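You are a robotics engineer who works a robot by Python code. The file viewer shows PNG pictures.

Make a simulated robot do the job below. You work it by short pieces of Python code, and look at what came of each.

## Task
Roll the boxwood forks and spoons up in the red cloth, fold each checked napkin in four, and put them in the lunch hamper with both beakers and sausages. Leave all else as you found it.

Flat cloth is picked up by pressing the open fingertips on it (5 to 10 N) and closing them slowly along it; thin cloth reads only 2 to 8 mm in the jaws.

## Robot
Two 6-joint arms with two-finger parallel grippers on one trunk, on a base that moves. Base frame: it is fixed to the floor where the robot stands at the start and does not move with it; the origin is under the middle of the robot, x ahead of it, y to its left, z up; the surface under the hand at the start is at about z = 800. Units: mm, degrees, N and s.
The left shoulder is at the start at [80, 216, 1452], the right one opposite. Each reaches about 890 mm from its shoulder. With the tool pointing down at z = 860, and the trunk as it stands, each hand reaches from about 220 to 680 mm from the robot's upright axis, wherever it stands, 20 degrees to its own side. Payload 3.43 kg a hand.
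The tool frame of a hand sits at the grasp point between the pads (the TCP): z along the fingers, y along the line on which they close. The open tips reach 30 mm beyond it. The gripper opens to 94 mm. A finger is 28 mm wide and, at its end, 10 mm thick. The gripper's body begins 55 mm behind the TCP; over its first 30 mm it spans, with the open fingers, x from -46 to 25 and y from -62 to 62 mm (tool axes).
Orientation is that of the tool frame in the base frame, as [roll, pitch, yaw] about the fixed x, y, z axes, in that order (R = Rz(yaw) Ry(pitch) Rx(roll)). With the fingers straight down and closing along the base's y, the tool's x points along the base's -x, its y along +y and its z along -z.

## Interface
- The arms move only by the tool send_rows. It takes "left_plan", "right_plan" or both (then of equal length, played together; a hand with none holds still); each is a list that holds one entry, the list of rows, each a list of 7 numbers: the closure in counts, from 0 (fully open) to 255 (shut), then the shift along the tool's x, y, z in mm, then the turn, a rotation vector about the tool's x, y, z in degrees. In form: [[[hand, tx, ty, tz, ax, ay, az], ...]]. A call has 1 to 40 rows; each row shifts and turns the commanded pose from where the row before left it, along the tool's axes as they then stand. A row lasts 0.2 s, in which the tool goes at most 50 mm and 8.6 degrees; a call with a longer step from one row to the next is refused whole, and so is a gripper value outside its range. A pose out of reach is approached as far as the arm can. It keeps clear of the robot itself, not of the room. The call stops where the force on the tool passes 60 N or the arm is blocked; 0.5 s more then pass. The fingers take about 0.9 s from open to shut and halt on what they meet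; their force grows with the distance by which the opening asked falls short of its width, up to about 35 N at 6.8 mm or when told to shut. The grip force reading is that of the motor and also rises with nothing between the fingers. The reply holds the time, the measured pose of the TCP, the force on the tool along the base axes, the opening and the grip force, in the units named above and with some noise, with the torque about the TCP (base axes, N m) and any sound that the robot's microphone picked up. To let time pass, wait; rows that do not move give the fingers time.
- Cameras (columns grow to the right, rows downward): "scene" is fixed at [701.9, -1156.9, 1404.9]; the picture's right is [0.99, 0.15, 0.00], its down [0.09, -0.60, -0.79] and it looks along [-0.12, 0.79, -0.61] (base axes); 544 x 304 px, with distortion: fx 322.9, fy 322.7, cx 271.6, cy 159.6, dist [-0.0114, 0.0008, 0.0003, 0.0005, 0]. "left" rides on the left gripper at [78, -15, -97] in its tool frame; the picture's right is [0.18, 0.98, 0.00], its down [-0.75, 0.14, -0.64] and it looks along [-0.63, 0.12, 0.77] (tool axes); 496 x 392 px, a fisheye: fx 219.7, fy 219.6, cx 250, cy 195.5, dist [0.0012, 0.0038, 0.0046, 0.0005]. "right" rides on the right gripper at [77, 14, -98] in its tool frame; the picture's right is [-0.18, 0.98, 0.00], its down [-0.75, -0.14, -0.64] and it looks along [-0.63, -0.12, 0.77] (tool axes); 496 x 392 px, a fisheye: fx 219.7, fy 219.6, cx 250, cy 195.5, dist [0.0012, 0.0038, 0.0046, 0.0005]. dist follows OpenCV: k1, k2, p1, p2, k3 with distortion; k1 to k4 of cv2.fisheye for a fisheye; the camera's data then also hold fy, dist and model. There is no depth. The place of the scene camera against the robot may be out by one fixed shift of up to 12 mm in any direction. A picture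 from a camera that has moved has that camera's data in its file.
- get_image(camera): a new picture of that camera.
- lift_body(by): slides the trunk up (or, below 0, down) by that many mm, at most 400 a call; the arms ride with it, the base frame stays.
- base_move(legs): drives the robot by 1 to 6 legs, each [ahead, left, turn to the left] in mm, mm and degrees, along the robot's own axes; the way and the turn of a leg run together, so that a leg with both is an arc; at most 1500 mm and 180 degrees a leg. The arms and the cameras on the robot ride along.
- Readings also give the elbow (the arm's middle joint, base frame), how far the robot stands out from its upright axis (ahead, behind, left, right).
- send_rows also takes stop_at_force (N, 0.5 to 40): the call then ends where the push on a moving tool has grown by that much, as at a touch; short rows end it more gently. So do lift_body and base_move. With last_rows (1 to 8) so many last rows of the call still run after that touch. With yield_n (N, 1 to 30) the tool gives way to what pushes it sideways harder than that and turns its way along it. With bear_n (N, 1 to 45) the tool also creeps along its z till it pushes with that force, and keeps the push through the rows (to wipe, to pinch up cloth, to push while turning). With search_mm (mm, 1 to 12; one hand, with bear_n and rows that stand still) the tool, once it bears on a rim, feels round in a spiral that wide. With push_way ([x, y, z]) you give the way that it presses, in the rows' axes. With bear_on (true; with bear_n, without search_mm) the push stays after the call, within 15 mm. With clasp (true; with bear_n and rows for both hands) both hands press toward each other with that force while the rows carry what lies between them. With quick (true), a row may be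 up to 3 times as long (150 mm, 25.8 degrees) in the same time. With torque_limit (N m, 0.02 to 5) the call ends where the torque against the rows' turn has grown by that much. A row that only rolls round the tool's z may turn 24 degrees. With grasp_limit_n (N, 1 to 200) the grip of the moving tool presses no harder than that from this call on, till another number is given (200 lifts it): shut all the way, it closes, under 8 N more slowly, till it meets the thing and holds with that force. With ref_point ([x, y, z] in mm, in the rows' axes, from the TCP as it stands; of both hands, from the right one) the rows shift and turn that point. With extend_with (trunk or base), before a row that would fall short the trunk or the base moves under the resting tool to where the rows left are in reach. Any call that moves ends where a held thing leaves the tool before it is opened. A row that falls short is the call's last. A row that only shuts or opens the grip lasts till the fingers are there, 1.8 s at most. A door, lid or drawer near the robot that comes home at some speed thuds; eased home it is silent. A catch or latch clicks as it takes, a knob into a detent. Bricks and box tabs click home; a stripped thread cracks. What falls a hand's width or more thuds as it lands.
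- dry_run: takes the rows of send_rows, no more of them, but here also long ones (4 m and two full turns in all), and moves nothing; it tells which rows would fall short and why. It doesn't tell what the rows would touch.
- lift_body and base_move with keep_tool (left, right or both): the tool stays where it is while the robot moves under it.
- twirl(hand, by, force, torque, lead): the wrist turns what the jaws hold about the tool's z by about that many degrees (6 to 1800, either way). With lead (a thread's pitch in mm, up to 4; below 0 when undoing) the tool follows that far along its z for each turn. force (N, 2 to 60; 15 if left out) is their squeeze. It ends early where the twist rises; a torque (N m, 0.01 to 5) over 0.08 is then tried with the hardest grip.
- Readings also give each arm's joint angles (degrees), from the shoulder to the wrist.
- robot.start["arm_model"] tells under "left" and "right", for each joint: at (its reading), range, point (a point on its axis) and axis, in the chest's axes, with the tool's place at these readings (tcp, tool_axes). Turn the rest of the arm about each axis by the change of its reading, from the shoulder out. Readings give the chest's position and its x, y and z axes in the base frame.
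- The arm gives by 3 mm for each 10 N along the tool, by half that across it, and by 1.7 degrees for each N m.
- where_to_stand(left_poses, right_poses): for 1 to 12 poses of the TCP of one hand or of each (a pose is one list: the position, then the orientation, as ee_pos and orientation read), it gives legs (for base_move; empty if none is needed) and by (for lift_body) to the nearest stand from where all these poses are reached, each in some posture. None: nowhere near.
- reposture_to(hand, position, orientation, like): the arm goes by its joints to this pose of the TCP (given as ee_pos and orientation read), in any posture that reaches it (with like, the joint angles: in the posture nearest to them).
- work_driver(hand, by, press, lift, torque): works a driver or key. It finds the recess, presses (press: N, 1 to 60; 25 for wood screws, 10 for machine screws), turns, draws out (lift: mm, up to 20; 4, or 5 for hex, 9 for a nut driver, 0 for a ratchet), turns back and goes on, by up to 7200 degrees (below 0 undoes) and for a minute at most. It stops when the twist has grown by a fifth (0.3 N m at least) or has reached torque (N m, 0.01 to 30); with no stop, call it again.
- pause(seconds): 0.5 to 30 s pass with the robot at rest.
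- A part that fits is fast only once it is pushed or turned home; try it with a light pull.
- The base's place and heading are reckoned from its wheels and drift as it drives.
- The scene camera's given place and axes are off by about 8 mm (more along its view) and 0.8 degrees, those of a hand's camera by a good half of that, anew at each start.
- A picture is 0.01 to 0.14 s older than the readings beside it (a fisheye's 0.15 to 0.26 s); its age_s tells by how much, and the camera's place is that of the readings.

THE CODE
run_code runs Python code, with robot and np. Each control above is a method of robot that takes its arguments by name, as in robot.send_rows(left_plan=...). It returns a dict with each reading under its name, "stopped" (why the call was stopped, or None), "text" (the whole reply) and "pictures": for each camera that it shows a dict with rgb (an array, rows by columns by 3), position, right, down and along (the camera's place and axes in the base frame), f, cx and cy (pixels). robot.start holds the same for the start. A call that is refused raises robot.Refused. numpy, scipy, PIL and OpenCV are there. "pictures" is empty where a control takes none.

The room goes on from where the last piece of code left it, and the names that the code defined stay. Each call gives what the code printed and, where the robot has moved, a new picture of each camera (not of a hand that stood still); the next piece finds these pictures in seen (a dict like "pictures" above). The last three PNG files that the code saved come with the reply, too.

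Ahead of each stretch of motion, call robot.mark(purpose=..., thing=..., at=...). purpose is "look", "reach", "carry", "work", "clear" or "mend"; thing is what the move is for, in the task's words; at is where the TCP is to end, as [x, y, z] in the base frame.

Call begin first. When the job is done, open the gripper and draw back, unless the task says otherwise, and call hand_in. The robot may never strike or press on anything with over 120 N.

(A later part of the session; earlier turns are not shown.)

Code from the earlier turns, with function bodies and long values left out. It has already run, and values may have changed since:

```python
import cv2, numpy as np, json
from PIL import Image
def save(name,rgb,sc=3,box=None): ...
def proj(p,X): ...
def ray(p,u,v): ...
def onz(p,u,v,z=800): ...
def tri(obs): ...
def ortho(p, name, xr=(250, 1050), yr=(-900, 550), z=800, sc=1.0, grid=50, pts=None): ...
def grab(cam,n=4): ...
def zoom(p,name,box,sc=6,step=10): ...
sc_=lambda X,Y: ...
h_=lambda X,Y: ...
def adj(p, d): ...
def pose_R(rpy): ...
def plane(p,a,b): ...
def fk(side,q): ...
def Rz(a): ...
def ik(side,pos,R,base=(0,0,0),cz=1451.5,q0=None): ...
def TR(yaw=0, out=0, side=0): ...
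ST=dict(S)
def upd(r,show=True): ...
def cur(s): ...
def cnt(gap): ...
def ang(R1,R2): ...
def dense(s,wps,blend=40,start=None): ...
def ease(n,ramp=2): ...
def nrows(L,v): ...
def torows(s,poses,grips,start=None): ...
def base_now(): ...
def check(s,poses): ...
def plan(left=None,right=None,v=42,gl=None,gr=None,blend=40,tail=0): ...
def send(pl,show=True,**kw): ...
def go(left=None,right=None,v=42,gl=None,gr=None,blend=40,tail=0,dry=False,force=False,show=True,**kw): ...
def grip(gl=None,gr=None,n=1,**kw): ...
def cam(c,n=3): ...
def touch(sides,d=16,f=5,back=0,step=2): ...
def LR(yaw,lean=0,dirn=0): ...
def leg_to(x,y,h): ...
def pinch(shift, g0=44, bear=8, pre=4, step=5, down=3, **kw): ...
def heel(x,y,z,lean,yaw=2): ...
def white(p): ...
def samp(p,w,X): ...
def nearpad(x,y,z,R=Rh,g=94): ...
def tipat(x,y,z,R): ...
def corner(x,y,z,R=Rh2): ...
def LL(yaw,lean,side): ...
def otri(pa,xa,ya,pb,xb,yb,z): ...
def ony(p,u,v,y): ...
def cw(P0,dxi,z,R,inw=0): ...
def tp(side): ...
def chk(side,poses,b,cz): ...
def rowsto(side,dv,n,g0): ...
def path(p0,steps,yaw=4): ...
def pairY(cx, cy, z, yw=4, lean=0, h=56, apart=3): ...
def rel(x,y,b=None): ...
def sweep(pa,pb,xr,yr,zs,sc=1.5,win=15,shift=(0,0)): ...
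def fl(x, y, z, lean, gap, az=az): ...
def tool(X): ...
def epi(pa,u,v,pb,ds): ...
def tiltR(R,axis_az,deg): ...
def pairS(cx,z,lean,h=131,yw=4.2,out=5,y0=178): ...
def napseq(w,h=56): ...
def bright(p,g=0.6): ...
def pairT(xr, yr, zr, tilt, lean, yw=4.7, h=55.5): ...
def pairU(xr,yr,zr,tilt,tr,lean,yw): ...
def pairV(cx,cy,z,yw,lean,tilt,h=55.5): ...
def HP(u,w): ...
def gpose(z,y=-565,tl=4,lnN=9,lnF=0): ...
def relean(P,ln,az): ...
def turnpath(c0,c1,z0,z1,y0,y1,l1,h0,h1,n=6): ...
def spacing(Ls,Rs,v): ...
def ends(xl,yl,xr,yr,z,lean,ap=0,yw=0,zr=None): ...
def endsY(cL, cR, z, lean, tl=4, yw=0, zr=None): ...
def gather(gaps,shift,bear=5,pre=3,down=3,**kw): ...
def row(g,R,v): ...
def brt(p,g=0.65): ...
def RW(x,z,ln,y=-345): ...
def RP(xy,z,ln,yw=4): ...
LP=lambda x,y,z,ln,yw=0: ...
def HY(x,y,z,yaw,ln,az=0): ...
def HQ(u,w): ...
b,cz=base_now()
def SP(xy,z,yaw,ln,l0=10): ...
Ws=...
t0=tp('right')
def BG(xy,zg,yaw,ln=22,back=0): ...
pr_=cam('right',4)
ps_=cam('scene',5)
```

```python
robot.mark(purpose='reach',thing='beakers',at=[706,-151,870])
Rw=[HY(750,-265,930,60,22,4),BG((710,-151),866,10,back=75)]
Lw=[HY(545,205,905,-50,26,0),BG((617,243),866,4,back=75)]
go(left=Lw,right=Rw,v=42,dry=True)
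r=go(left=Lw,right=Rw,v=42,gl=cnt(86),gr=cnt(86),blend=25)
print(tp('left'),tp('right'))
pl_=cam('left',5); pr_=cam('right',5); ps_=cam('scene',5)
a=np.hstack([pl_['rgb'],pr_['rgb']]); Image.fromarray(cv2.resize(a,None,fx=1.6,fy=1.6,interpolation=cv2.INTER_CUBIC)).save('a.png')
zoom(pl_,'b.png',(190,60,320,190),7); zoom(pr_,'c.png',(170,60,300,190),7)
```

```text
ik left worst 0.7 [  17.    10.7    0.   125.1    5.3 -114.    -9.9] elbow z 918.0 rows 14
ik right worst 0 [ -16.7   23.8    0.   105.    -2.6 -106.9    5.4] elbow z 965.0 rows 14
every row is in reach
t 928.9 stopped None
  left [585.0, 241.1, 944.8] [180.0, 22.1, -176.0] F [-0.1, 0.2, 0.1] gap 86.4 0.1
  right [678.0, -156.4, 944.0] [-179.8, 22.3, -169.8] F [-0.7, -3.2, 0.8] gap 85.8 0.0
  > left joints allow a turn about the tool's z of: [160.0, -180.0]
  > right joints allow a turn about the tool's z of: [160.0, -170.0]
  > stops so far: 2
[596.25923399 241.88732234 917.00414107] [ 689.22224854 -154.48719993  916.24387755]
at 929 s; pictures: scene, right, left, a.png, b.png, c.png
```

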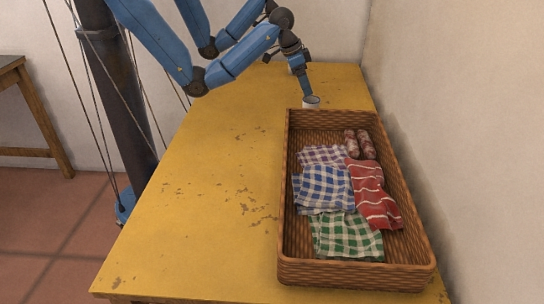

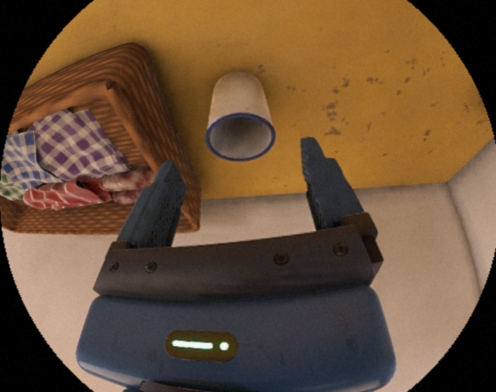

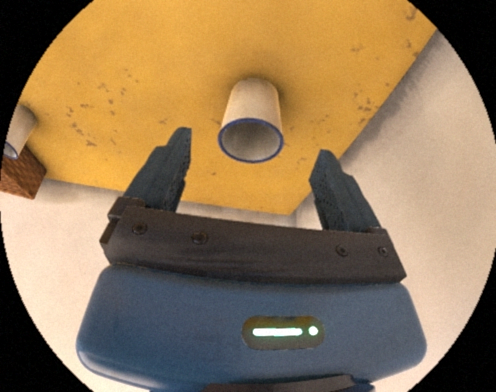

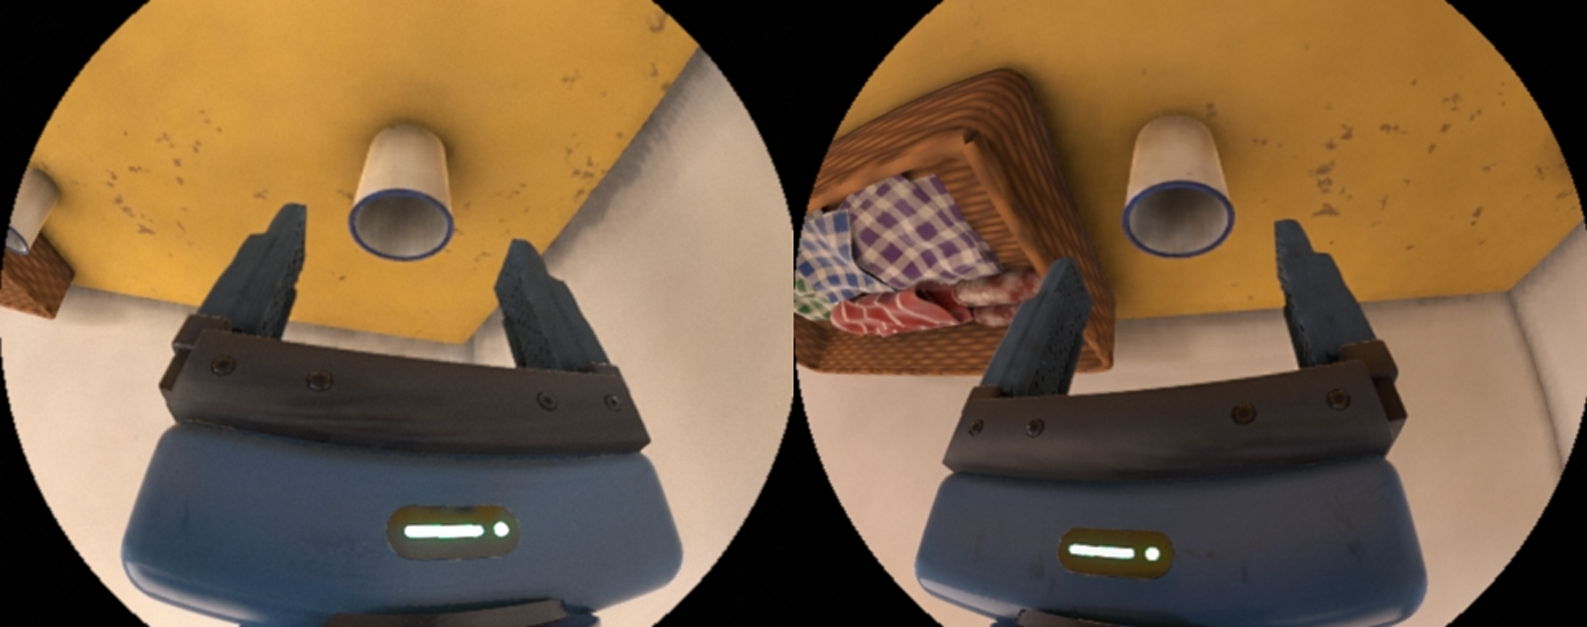

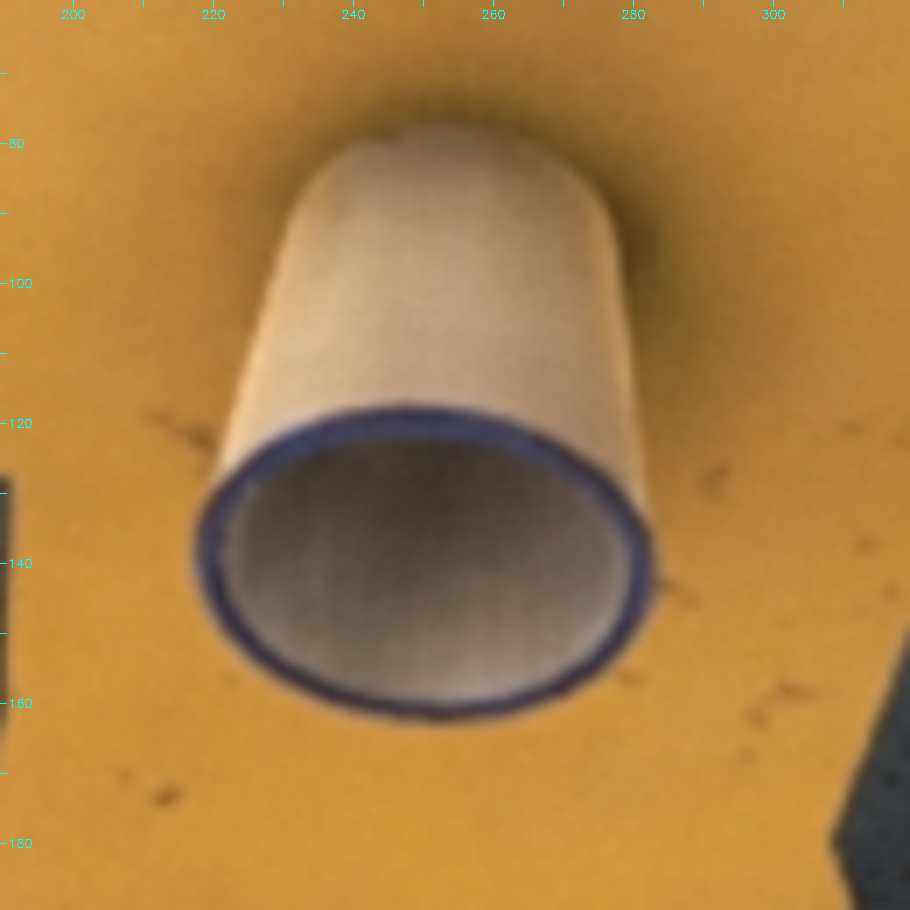

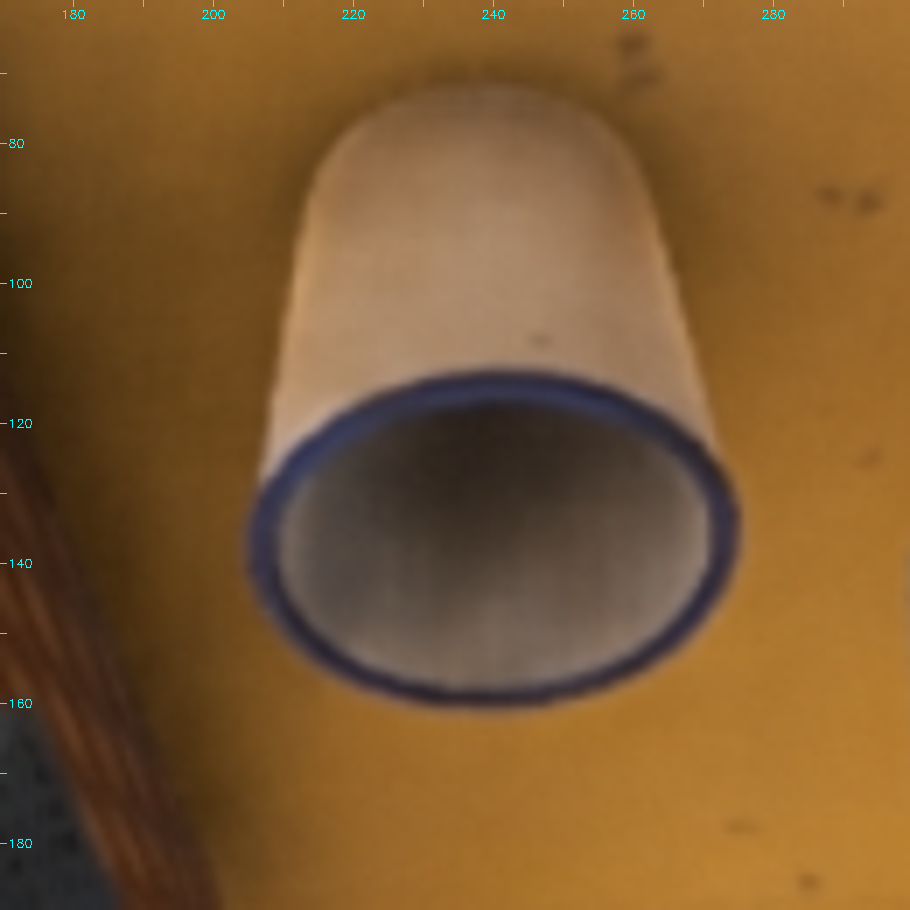

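```python
def circ(P):
    A=np.c_[2*P[:,:2],np.ones(len(P))]; s=np.linalg.lstsq(A,(P[:,:2]**2).sum(1),rcond=None)[0]
    return s[0],s[1],np.sqrt(s[2]+s[0]**2+s[1]**2)
rimL=[(217,138),(248,117),(283.3,141),(252,163),(226,124.5),(273,125),(226,154),(275,156)]
rimR=[(204.7,137),(241,112),(275.3,135),(240,161),(215,120),(266,120),(214,154),(266,152.5)]
baseL=[(233,87),(241,79.5),(255,77.3),(268,81),(276,88)]
baseR=[(215,82),(223,75),(238,71.5),(252,74.5),(260,82)]
for nm,p,rim,bs in (('L',pl_,rimL,baseL),('R',pr_,rimR,baseR)):
    print(nm,'base',np.round(circ(np.array([onz(p,u,v,801) for u,v in bs])),1))
    for z in (868,872,876,880): print('  ',z,np.round(circ(np.array([onz(p,u,v,z) for u,v in rim])),1))
print(tri([(pr_,240,137),(ps_,310.3,99)]))
for uv in [(179,165),(186,200),(108,87)]: print(uv,onz(pr_,*uv,880).round())
```

```text
L base [630.3 242.8  27.5]
   868 [634.8 243.6  32. ]
   872 [630.4 242.8  31.1]
   876 [625.9 242.   30.2]
   880 [621.5 241.2  29.3]
R base [ 709.3 -155.2   28.5]
   868 [ 714.7 -154.5   32.9]
   872 [ 710.3 -154.6   32. ]
   876 [ 706.  -154.6   31. ]
   880 [ 701.6 -154.6   30.1]
(array([ 703.02611157, -153.75199254,  878.74966057]), [array([1.1, 2.4]), array([-0.5,  0.5])])
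(179, 165) [ 732. -215.  880.]
(186, 200) [ 807. -226.  880.]
(108, 87) [ 633. -245.  880.]
at 929 s; pictures: none, as the robot has not moved
```

```python
B1=(710,-155); B2=(630,243)
r=go(left=[BG(B2,862,4,back=45),BG(B2,860,4)],right=[BG(B1,862,4,back=45),BG(B1,860,4)],v=16,gl=cnt(78),gr=cnt(76),blend=10)
print(tp('left'),tp('right'))
```

```text
t 931.1 stopped None
  left [626.7, 242.6, 868.7] [180.0, 22.0, -176.0] F [0.2, 1.3, 2.2] gap 78.4 0.1
  right [706.9, -155.8, 869.3] [-179.8, 21.9, -175.9] F [0.3, -1.7, 0.8] gap 74.9 0.0
  > left joints allow a turn about the tool's z of: [160.0, -180.0]
  > right joints allow a turn about the tool's z of: [160.0, -180.0]
  > stops so far: 2
[637.91082212 243.38393705 840.88448436] [ 718.06841596 -155.10442622  841.46508196]
at 931 s; pictures: scene, right, left
```

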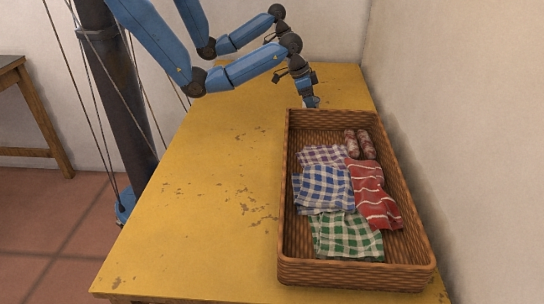

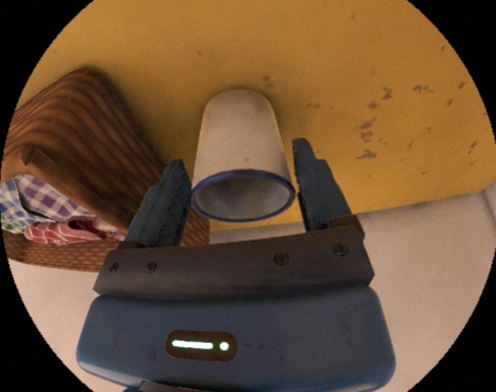

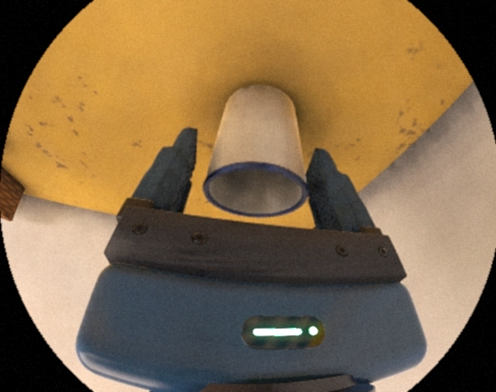

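```python
r=grip(255,255,n=2,grasp_limit_n=12)
assert 55<ST['right_finger_gap']<68 and 55<ST['left_finger_gap']<68
T1=(773,-297)
Ws=[BG(B1,905,4),BG((718,-165),962,4),BG((762,-280),966,4),BG(T1,940,4),BG(T1,884,4)]
print(chk('right',Ws,b,cz))
robot.mark(purpose='carry',thing='beaker',at=[769,-297,877])
r=go(right=Ws,v=28,blend=20)
print(tp('right'))
pr_=cam('right',4); ps_=cam('scene',5)
zoom(ps_,'b.png',(280,70,410,180),8)
```

```text
t 934.2 stopped None
  left [626.9, 241.9, 869.1] [-179.9, 21.9, -176.0] F [-0.2, 0.2, 1.4] gap 62.1 9.9
  right [706.7, -155.4, 869.1] [-179.9, 21.8, -175.9] F [0.5, -1.6, 1.3] gap 60.5 9.8
  > left joints allow a turn about the tool's z of: [160.0, -180.0]
  > right joints allow a turn about the tool's z of: [160.0, -180.0]
  > stops so far: 2
[(96, -99, 0.0), (99, -107, 0.0), (92, -105, 0.0), (88, -100, 0.0), (83, -91, 0.0)]
t 937.4 stopped None
  left [627.1, 241.8, 869.0] [180.0, 21.9, -176.0] F [-0.1, 0.1, 1.5] gap 62.1 10.6
  right [769.3, -297.6, 892.5] [-180.0, 22.1, -175.9] F [-0.1, -0.8, 0.4] gap 60.2 10.2
  > right joints allow a turn about the tool's z of: [170.0, -160.0]
  > stops so far: 2
[ 780.55784271 -296.7930278   864.70414107]
at 937 s; pictures: scene, right, left, b.png
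```

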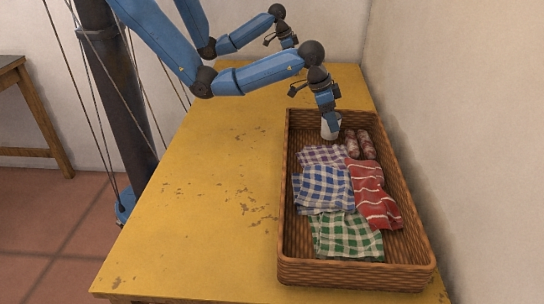

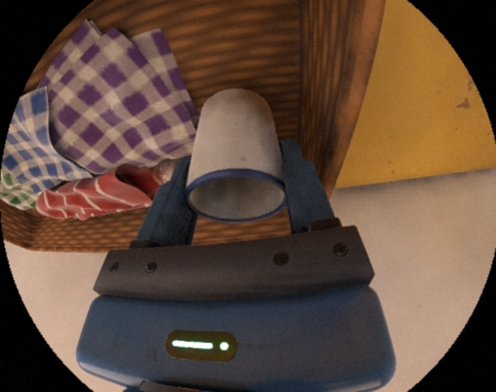

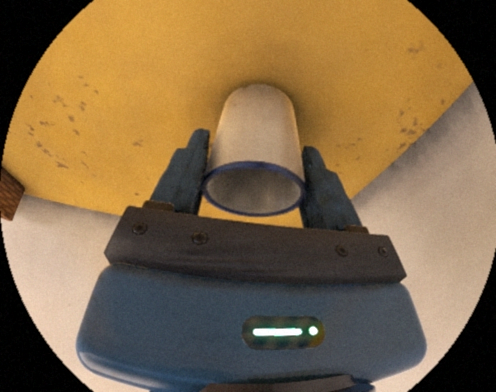

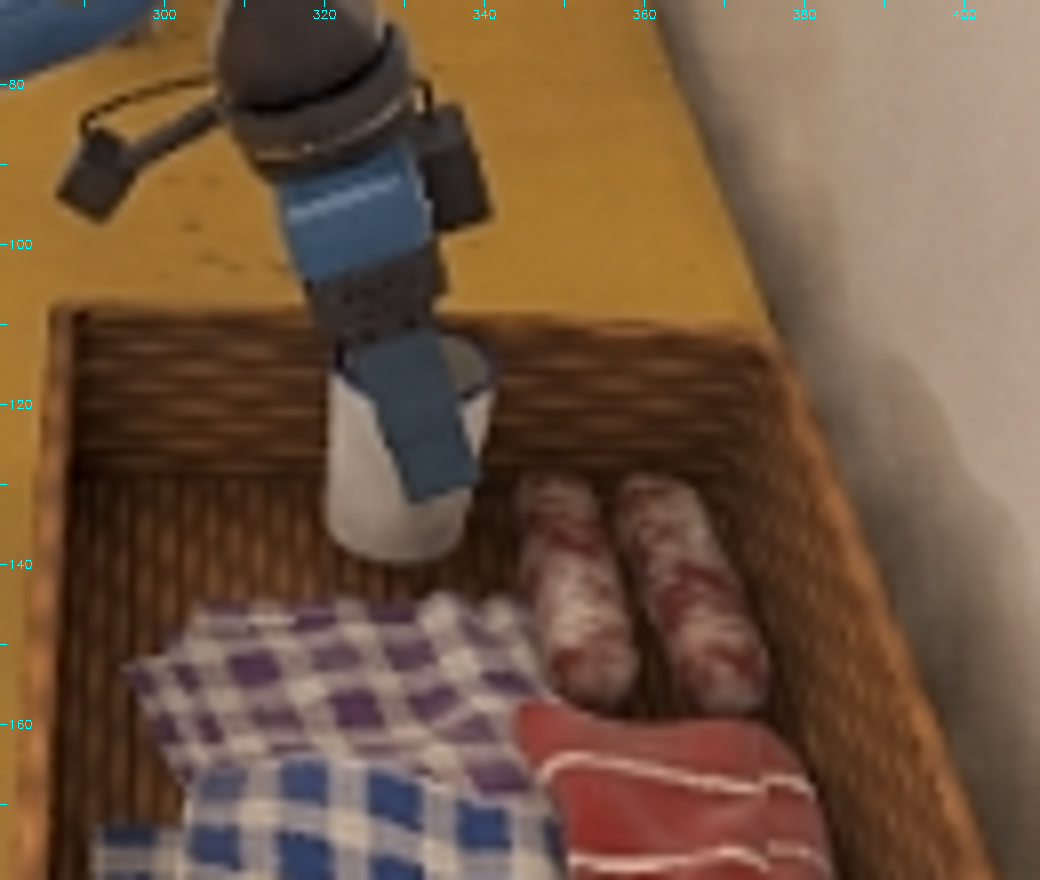

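```python
T1=(773,-295)
r=go(right=[BG(T1,866.5,4)],v=6,stop_at_force=5)
print(tp('right'))
pr_=cam('right',4); ps_=cam('scene',5)
zoom(ps_,'b.png',(280,70,410,180),8)
```

```text
t 938.6 stopped None
  left [626.8, 241.9, 869.2] [-179.9, 21.9, -176.0] F [-0.3, 0.2, 1.4] gap 62.1 10.9
  right [769.7, -295.3, 877.8] [-180.0, 22.2, -175.9] F [0.0, -2.7, 2.2] gap 59.8 9.5
  > right joints allow a turn about the tool's z of: [170.0, -160.0]
  > stops so far: 2
[ 781.00621431 -294.48956048  850.02388246]
at 939 s; pictures: scene, right, b.png
```

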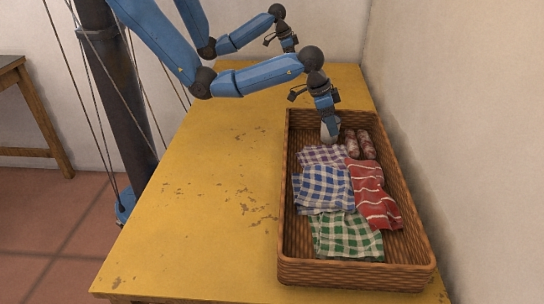

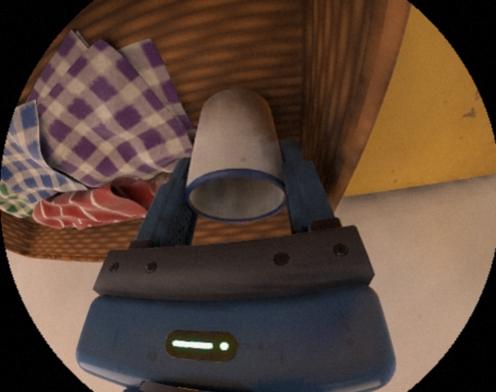

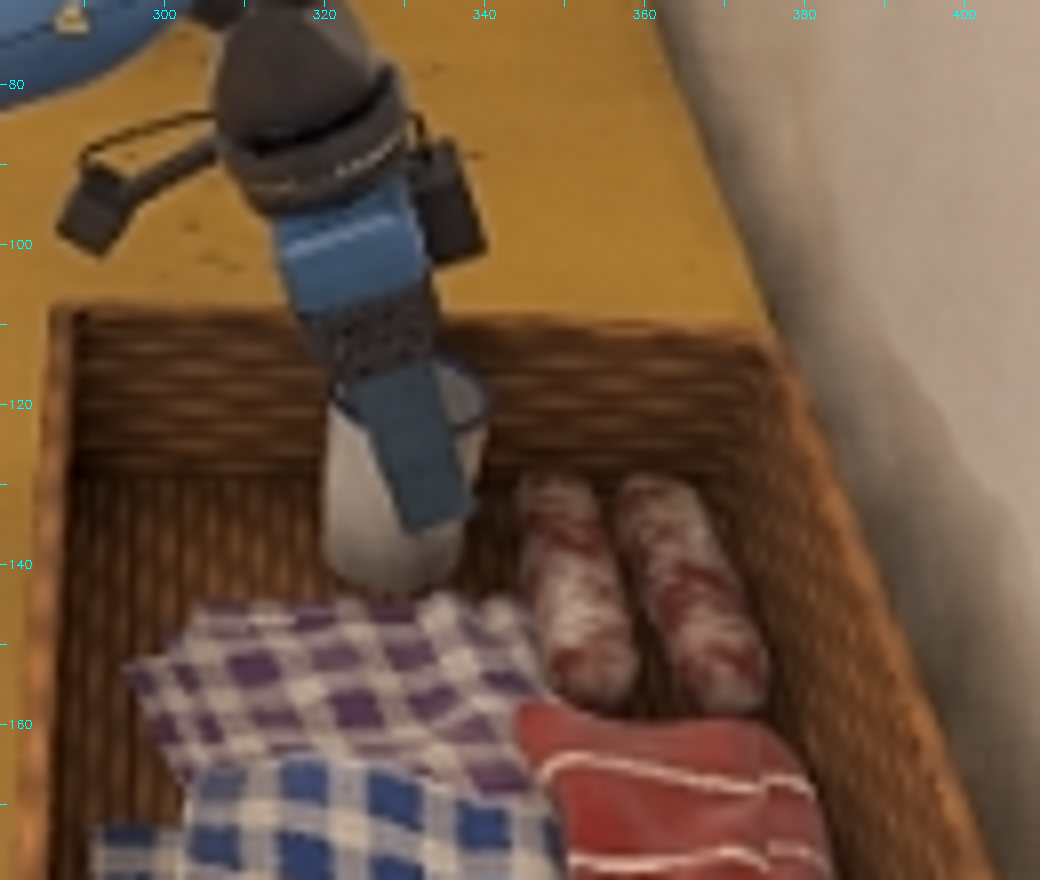

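```python
robot.mark(purpose='clear',thing='beaker',at=[550,-540,965])
grip(None,cnt(73),n=2)
go(right=[BG(T1,868.5,4,back=45),BG(T1,872,4,back=85)],v=26,blend=10,show=False)
T2=(696,-301)
Rw=[HY(700,-380,935,0,25,0),HY(640,-450,940,-5,27,-5),HY(590,-510,940,-10,29,-10),HY(565,-540,940,-12,30,-12),HY(560,-545,940,-12,30,-12)]
Lw=[BG(B2,900,4),BG((655,170),950,0),BG((700,-60),966,-12),BG((698,-270),966,-20),BG(T2,935,-20)]
print(chk('right',Rw,b,cz),chk('left',Lw+[BG(T2,868,-20)],b,cz))
go(left=Lw+[BG(T2,880,-20)],right=Rw+[Rw[-1]],v=40,blend=30,dry=True)
ps_=cam('scene',5); zoom(ps_,'b.png',(280,70,410,180),8)
```

```text
t 939.4 stopped None
  left [626.9, 241.8, 869.1] [-179.9, 21.9, -176.0] F [-0.1, 0.1, 1.5] gap 62.1 10.3
  right [769.0, -295.4, 876.3] [-179.9, 21.7, -175.9] F [-1.2, -3.3, 1.3] gap 73.0 0.1
  > right joints allow a turn about the tool's z of: [170.0, -160.0]
  > stops so far: 2
[(108, -107, 0.0), (118, -109, 0.0), (124, -109, 0.0), (125, -109, 0.0), (125, -109, 0.0)] [(114, -105, 0.0), (115, -113, 0.0), (99, -108, 0.0), (70, -95, 0.0), (61, -88, 0.0), (52, -78, 0.0)]
ik left worst 0 [-42.1  46.    0.   54.8  -8.2 -80.3  22.1] elbow z 933.0 rows 20
ik right worst 0 [  38.9   11.8    0.   125.6   13.9 -109.7  -19. ] elbow z 935.0 rows 20
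every row is in reach
at 941 s; pictures: scene, right, b.png
```

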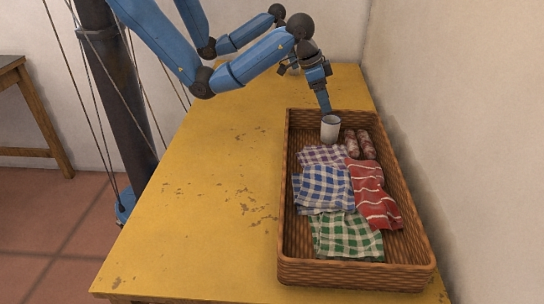

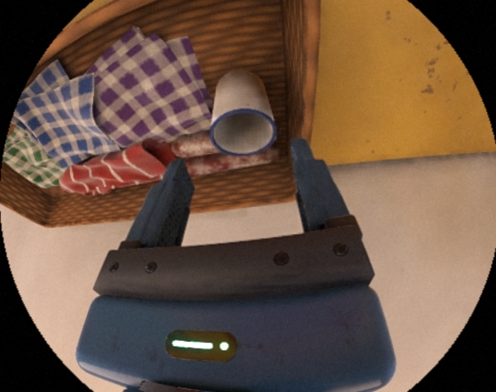

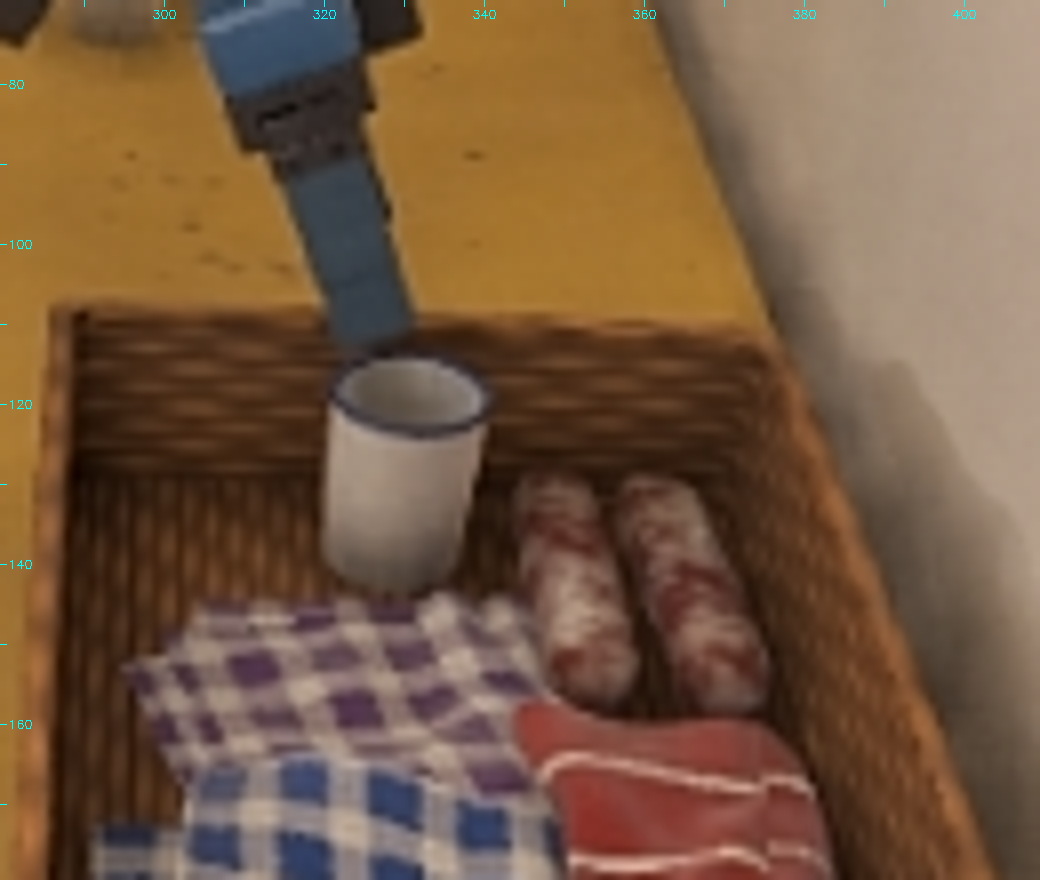

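```python
print(T2)
for w in Lw: print(np.round(w[0] if isinstance(w,tuple) else w,1))
print('R')
for w in Rw: print(np.round(w[0] if isinstance(w,tuple) else w,1))
print(cur('left')); print(cur('right'))
print({k:v for k,v in ST.items() if k not in ('pictures','text')} if isinstance(ST,dict) else ST)
```

```text
(696, -301)
[626.3 242.7 909.3]
[651.3 170.  959.3]
[696.3 -59.2 975.3]
[ 694.5 -268.7  975.3]
[ 692.5 -299.7  944.3]
R
[ 687.3 -380.   962.2]
[ 626.4 -448.8  966.7]
[ 575.7 -507.5  966.2]
[ 550.3 -536.9  966. ]
[ 545.3 -541.9  966. ]
(array([626.9, 241.8, 869.1]), array([[-0.92557609, -0.06910697,  0.37220038],
       [-0.06472259,  0.99760794,  0.0242772 ],
       [-0.37298778, -0.00161938, -0.92783484]]))
(array([ 737.6, -297.6,  959.8]), array([[-0.92350108, -0.07083957,  0.37699802],
       [-0.06619738,  0.99748641,  0.02527375],
       [-0.37784079, -0.00161595, -0.92586917]]))
{'stopped': None, 'time_s': 941.1, 'left_ee_pos': [626.9, 241.8, 869.1], 'left_orientation': [-179.9, 21.9, -176.0], 'left_wrist_force': [-0.2, 0.1, 1.5], 'left_ft_torque': [-0.24, 0.27, -0.03], 'left_finger_gap': 62.1, 'left_finger_force': 10.3, 'left_joint angles': [15.5, 9.9, 0.0, 110.5, 4.4, -98.8, -10.0], 'left_elbow': [268.0, 158.0, 931.0], 'right_ee_pos': [737.6, -297.6, 959.8], 'right_orientation': [-179.9, 22.2, -175.9], 'right_wrist_force': [-0.8, -1.5, -1.6], 'right_ft_torque': [0.15, -0.16, -0.04], 'right_finger_gap': 73.0, 'right_finger_force': 0.1, 'right_joint angles': [0.4, 29.9, 0.0, 97.6, 1.7, -105.3, -3.8], 'right_elbow': [386.0, -301.0, 986.0], 'trunk travel left (down, up)': [-613.0, 227.0], 'robot x, y, heading': [91.6, -82.8, -0.1], 'stands out': [670.0, 370.0, 370.0, 350.0], 'chest position': [93.4, -83.4, 1281.6], 'chest axes': [[1.0, -0.0001, -0.0003], [0.0001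, 1.0, -0.0001], [0.0003, 0.0001, 1.0]], 'arm_model': {'left': {'at': [-18.46, 7.73, 0.0, 105.76, 0.01, -113.46, 18.55], 'range': [[-107.0, 107.0], [-66.0, 124.0], [0.0, 0.0], [22.0, 147.0], [-164.0, 164.0], [-115.0, 115.0], [-172.0, 172.0]], 'point': [[79.7, 215.7, 102.1], [79.7, 215.7, 0.2], [93.6, 211.0, -107.5], [160.8, 188.6, -353.9], [263.2, 154.4, -347.4], [451.1, 91.7, -261.2], [451.1, 91.7, -331.2]], 'axis': [[-0.0002, 0.0, 1.0], [-0.3166, -0.9485, 0.0], [0.0, 0.0, 0.0], [-0.3166, -0.9485, 0.0], [-0.8699, 0.2904, -0.3988], [-0.3167, -0.9485, 0.0002], [-0.0006, 0.0004, 1.0]], 'slides': [False, False, False, False, False, False, False], 'tcp': [451.2, 91.7, -466.2], 'tool_axes': [[-1.0, -0.0015, -0.0006], [-0.0015, 1.0, -0.0004], [0.0006, -0.0004, -1.0]]}, 'right': {'at': [7.6, -2.03, 0.0, 110.39, -0.02, -108.35, -7.6], 'range': [[-107.0, 107.0], [-66.0, 124.0], [0.0, 0.0], [22.0, 147.0], [-164.0, 164.0], [-115.0, 115.0], [-172.0, 172.0]], 'point': [[79.7, -215.6, 102.1], [79.7, -215.6, 0.2], [75.9, -215.1, -108.4], [103.7, -218.8, -363.3], [210.9, -233.1, -366.4], [414.0, -260.2, -298.4], [414.1, -260.2, -368.4]], 'axis': [[0.0002, 0.0, -1.0], [-0.1322, -0.9912, 0.0], [0.0, 0.0, 0.0], [-0.1322, -0.9912, 0.0], [0.9407, -0.1255, 0.3151], [-0.1323, -0.9912, 0.0003], [0.0002, -0.0003, -1.0]], 'slides': [False, False, False, False, False, False, False], 'tcp': [414.1, -260.2, -503.4], 'tool_axes': [[-1.0, 0.0, -0.0002], [0.0, 1.0, -0.0003], [0.0002, -0.0003, -1.0]]}}, "left joints allow a turn about the tool's z of": [160.0, -180.0], "right joints allow a turn about the tool's z of": [170.0, -160.0], 'stopped in row 6 (right hand)': "the force on the tool changed by as much as was asked; the commanded pose now lies on the row's line, as far along as the tool got", 'left_mean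 force': [-0.19, 0.12, 1.44], 'right_mean force': [-0.58, -2.93, 1.88], 'right hand out of reach, approached as far as the arm can': "row 2 (row 2: the arm would meet the robot's body; short by 4.0 mm and 0.0 degrees)", 'left_still pressing with': 20, 'stops so far': 2, 'stopped in leg 1': "the robot was blocked (the scanner: something stands in the base's way); the commanded pose is now the measured one", 'left hand out of reach, approached as far as the arm can': 'row 8 (row 8: joint 5 at its end (1 is at the shoulder); short by 4.0 mm and 0.0 degrees)', 'stopped in row 25 (right hand)': "the force on the tool changed by as much as was asked; the commanded pose now lies on the row's line, as far along as the tool got"}
at 941 s; pictures: none, as the robot has not moved
```

```python
from PIL import Image
for c in ('scene','left','right'):
    r=robot.get_image(camera=c)
    p=r['pictures'][c]
    im=Image.fromarray(p['rgb']); im=im.resize((im.width*2,im.height*2),Image.LANCZOS); im.save(f'{c}_n.png')
```

```text
at 941 s; pictures: scene_n.png, left_n.png, right_n.png
```

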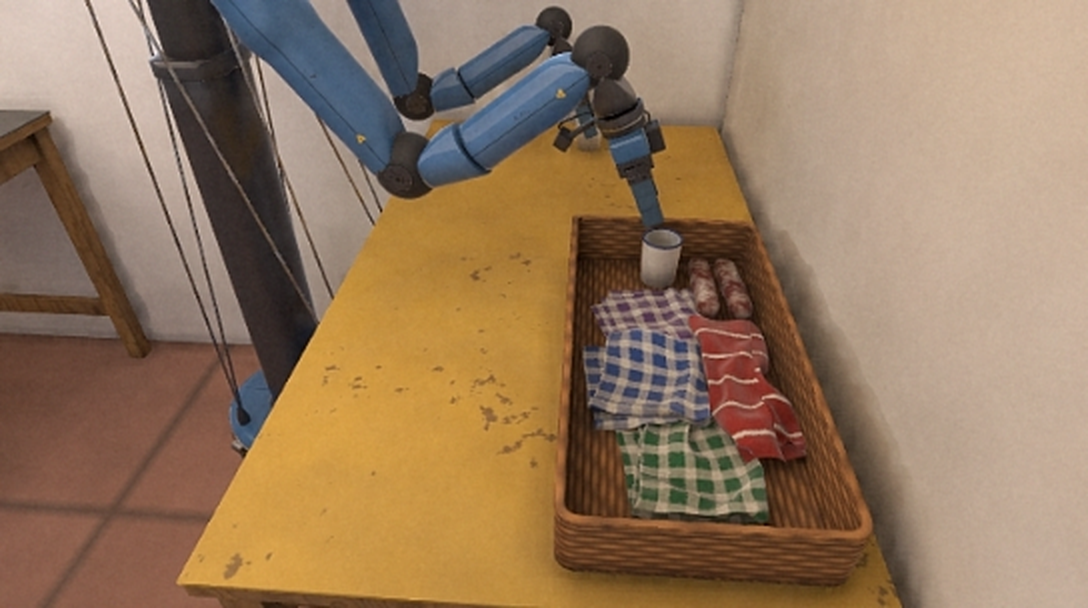

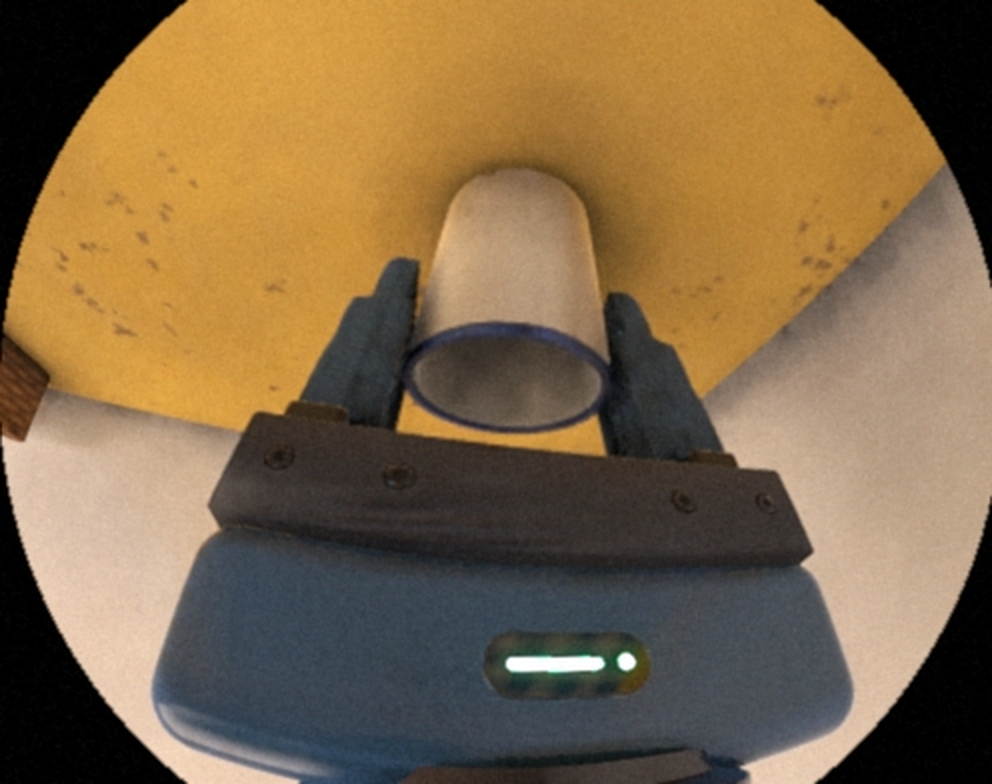

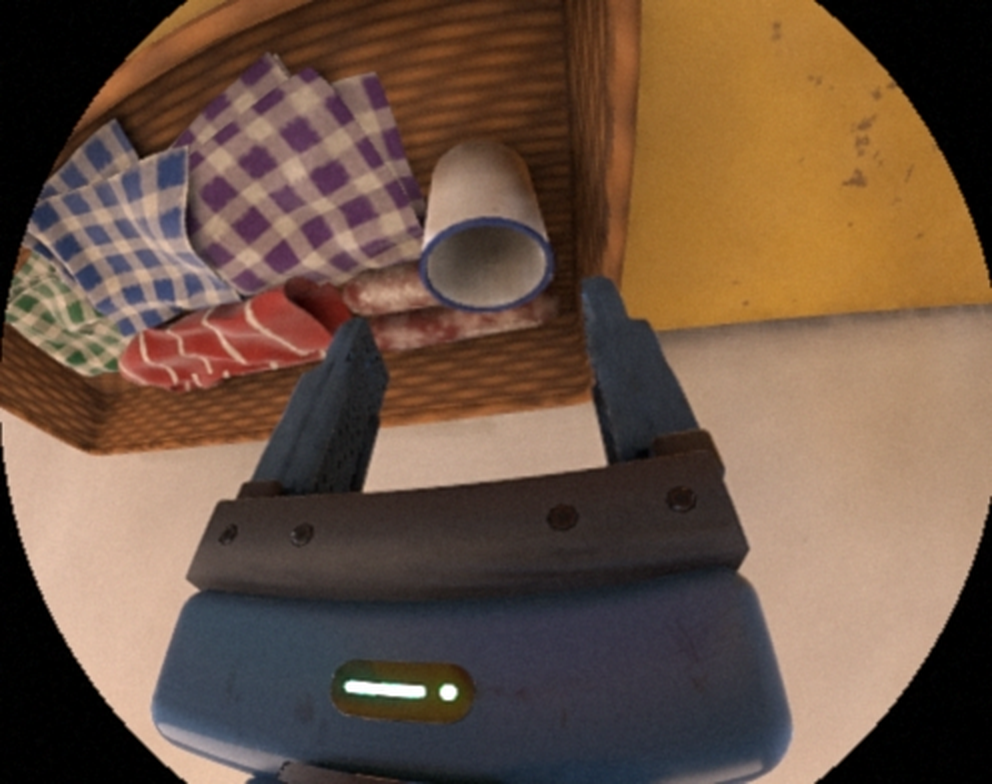

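```python
robot.mark(purpose='carry',thing='beaker',at=[692,-300,877])
r=go(left=Lw+[BG(T2,880,-20)],right=Rw+[Rw[-1]],v=38,blend=30)
```

```text
t 945.7 stopped None
  left [693.2, -299.9, 889.0] [179.7, 22.1, 160.0] F [0.3, 0.8, 0.6] gap 62.1 9.8
  right [544.7, -541.2, 965.1] [179.8, 29.9, 167.8] F [-1.4, -0.1, 1.0] gap 73.0 0.0
  > left joints allow a turn about the tool's z of: [190.0, -150.0]
  > right joints allow a turn about the tool's z of: [190.0, -150.0]
  > stops so far: 2
at 946 s; pictures: scene, right, left
```

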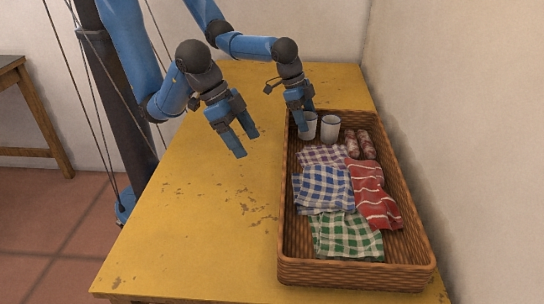

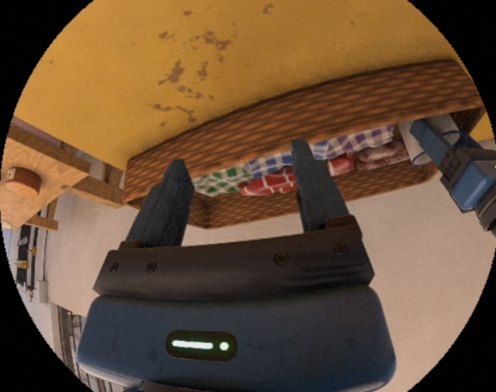

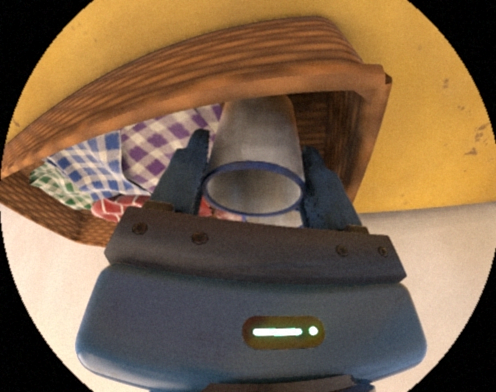

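```python
r=go(left=[BG(T2,866.5,-20)],v=6,stop_at_force=5)
zoom(cam('scene','s'),'z.png',(270,90,400,200),7) if False else None
```

```text
t 947.9 stopped stopped in row 4 (left hand): the force on the tool changed by as much as was asked; the commanded pose now lies on the row's line, as far along as the tool got
  left [692.3, -299.6, 877.0] [-179.6, 21.9, 160.3] F [0.4, -0.2, 1.3] gap 62.1 9.9
  right [544.8, -541.1, 965.0] [179.8, 29.9, 167.8] F [-1.4, -0.1, 1.0] gap 73.0 0.0
  > left joints allow a turn about the tool's z of: [190.0, -150.0]
  > stops so far: 2
at 948 s; pictures: scene, left
```

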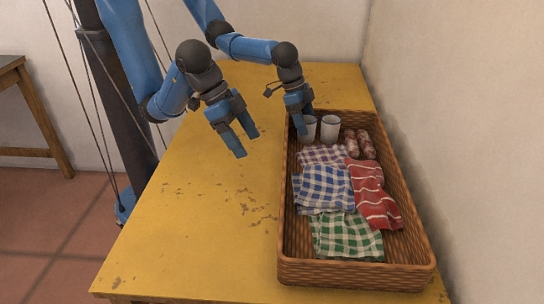

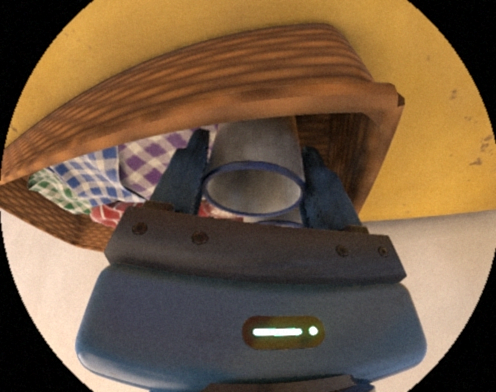

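```python
robot.mark(purpose='clear',thing='beaker',at=[567,-147,966])
W=[BG(T2,868.5,-20,back=45),BG(T2,872,-20,back=85),HY(580,-150,945,-15,29,-15)]
go(left=W,v=30,blend=25,dry=True)
r=grip(cnt(73),None,n=2)
r=go(left=W,v=30,blend=25)
```

```text
ik left worst 0 [ -40.2   17.5    0.   118.6  -12.7 -109.    18.3] elbow z 947.0 rows 11
every row is in reach
t 949.3 stopped None
  left [692.5, -298.9, 877.3] [-179.6, 21.9, 160.3] F [0.2, -0.3, 1.6] gap 73.0 0.2
  right [544.7, -541.1, 965.1] [179.8, 29.9, 167.8] F [-1.4, -0.2, 1.0] gap 73.0 0.1
  > left joints allow a turn about the tool's z of: [190.0, -150.0]
  > stops so far: 2
t 951.9 stopped None
  left [565.5, -146.7, 971.4] [179.8, 29.0, 164.8] F [0.6, -0.2, -0.1] gap 73.0 0.0
  right [544.7, -541.0, 965.1] [179.8, 29.9, 167.8] F [-1.4, -0.3, 0.9] gap 73.0 0.0
  > left joints allow a turn about the tool's z of: [190.0, -150.0]
  > stops so far: 2
at 952 s; pictures: scene, left
```

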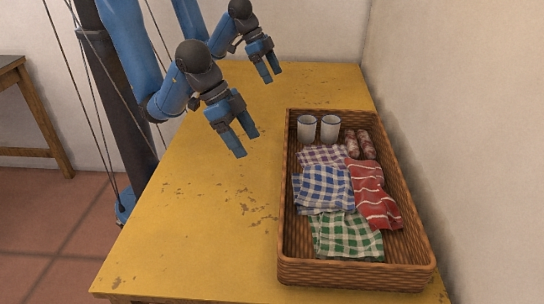

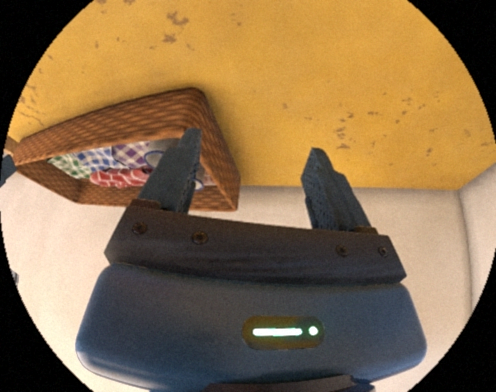

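```python
acc=[]
for i in range(6):
    acc.append(robot.get_image(camera='scene')['pictures']['scene']['rgb'].astype(float))
a=np.mean(acc,0).astype(np.uint8)
im=Image.fromarray(a); im.crop((260,95,450,300)).resize((190*5,205*5),Image.LANCZOS).save('fin.png')
im.resize((1088,608),Image.LANCZOS).save('fin_all.png')
try:
    im0=Image.fromarray(robot.start['pictures']['scene']['rgb']); im0.resize((1088,608),Image.LANCZOS).save('start_all.png')
except Exception as e: print(e)
```

```text
at 952 s; pictures: fin.png, fin_all.png, start_all.png
```

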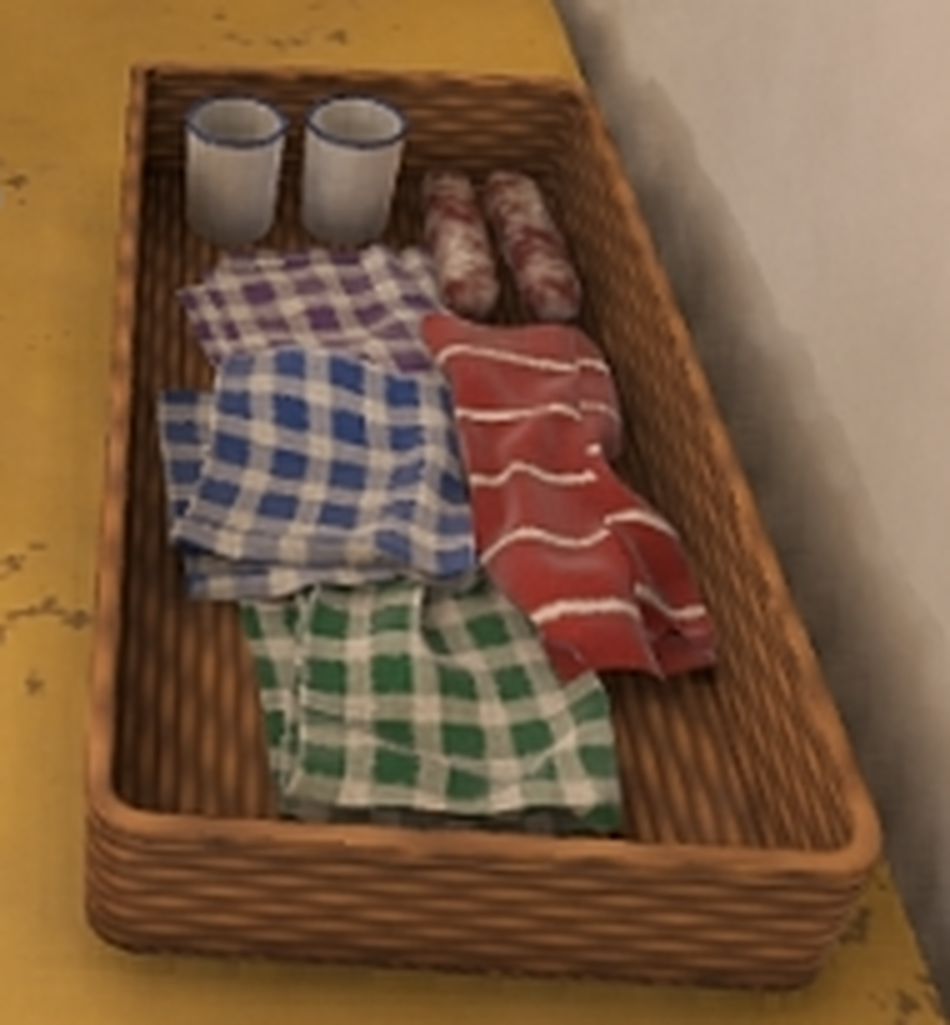

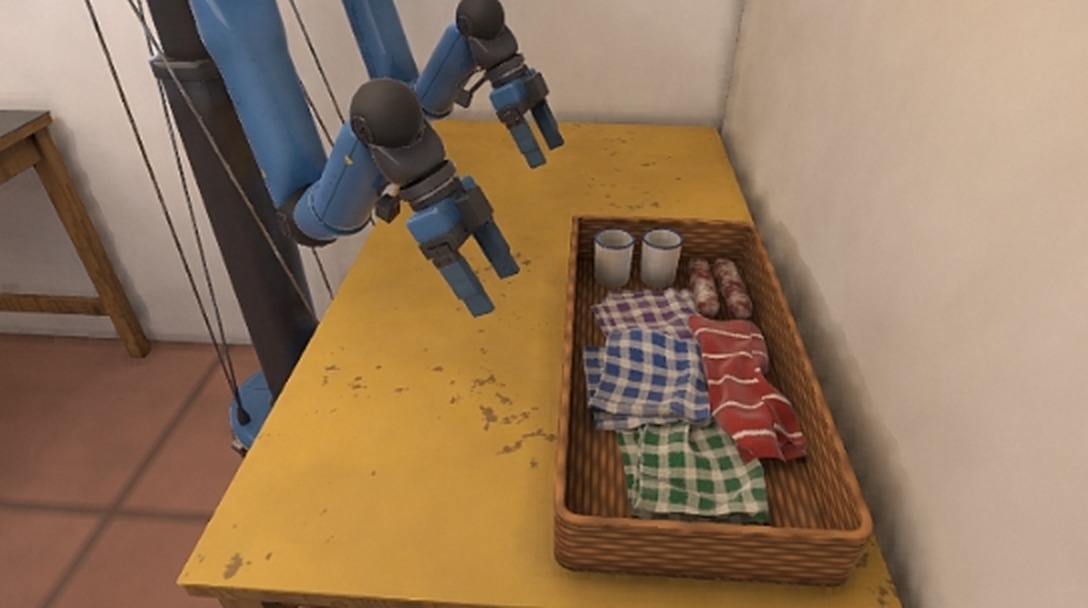

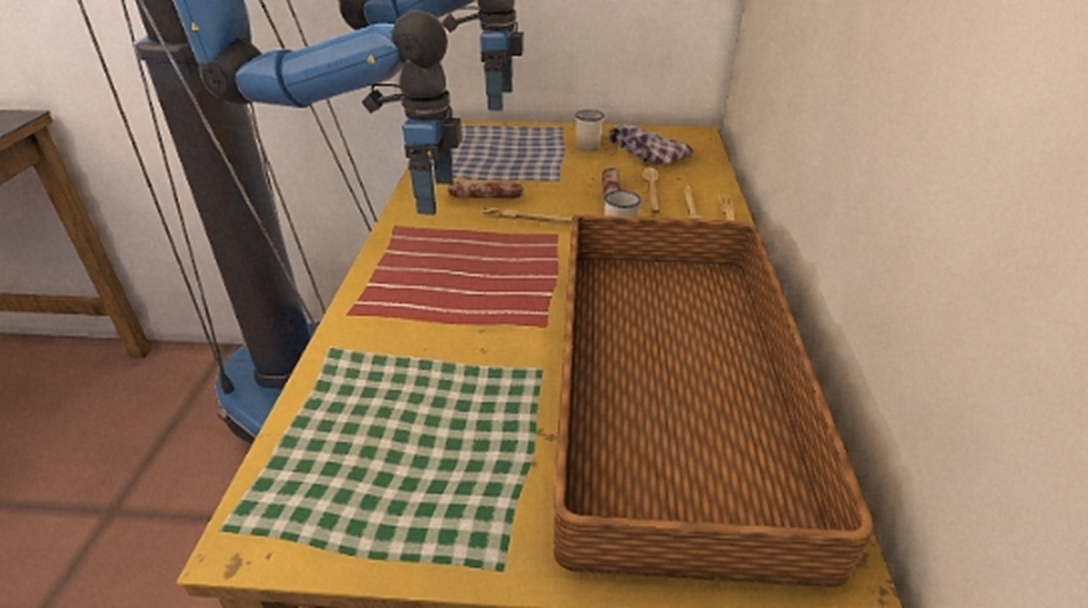

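Request:
hand_in()

```text
Handed in.
```

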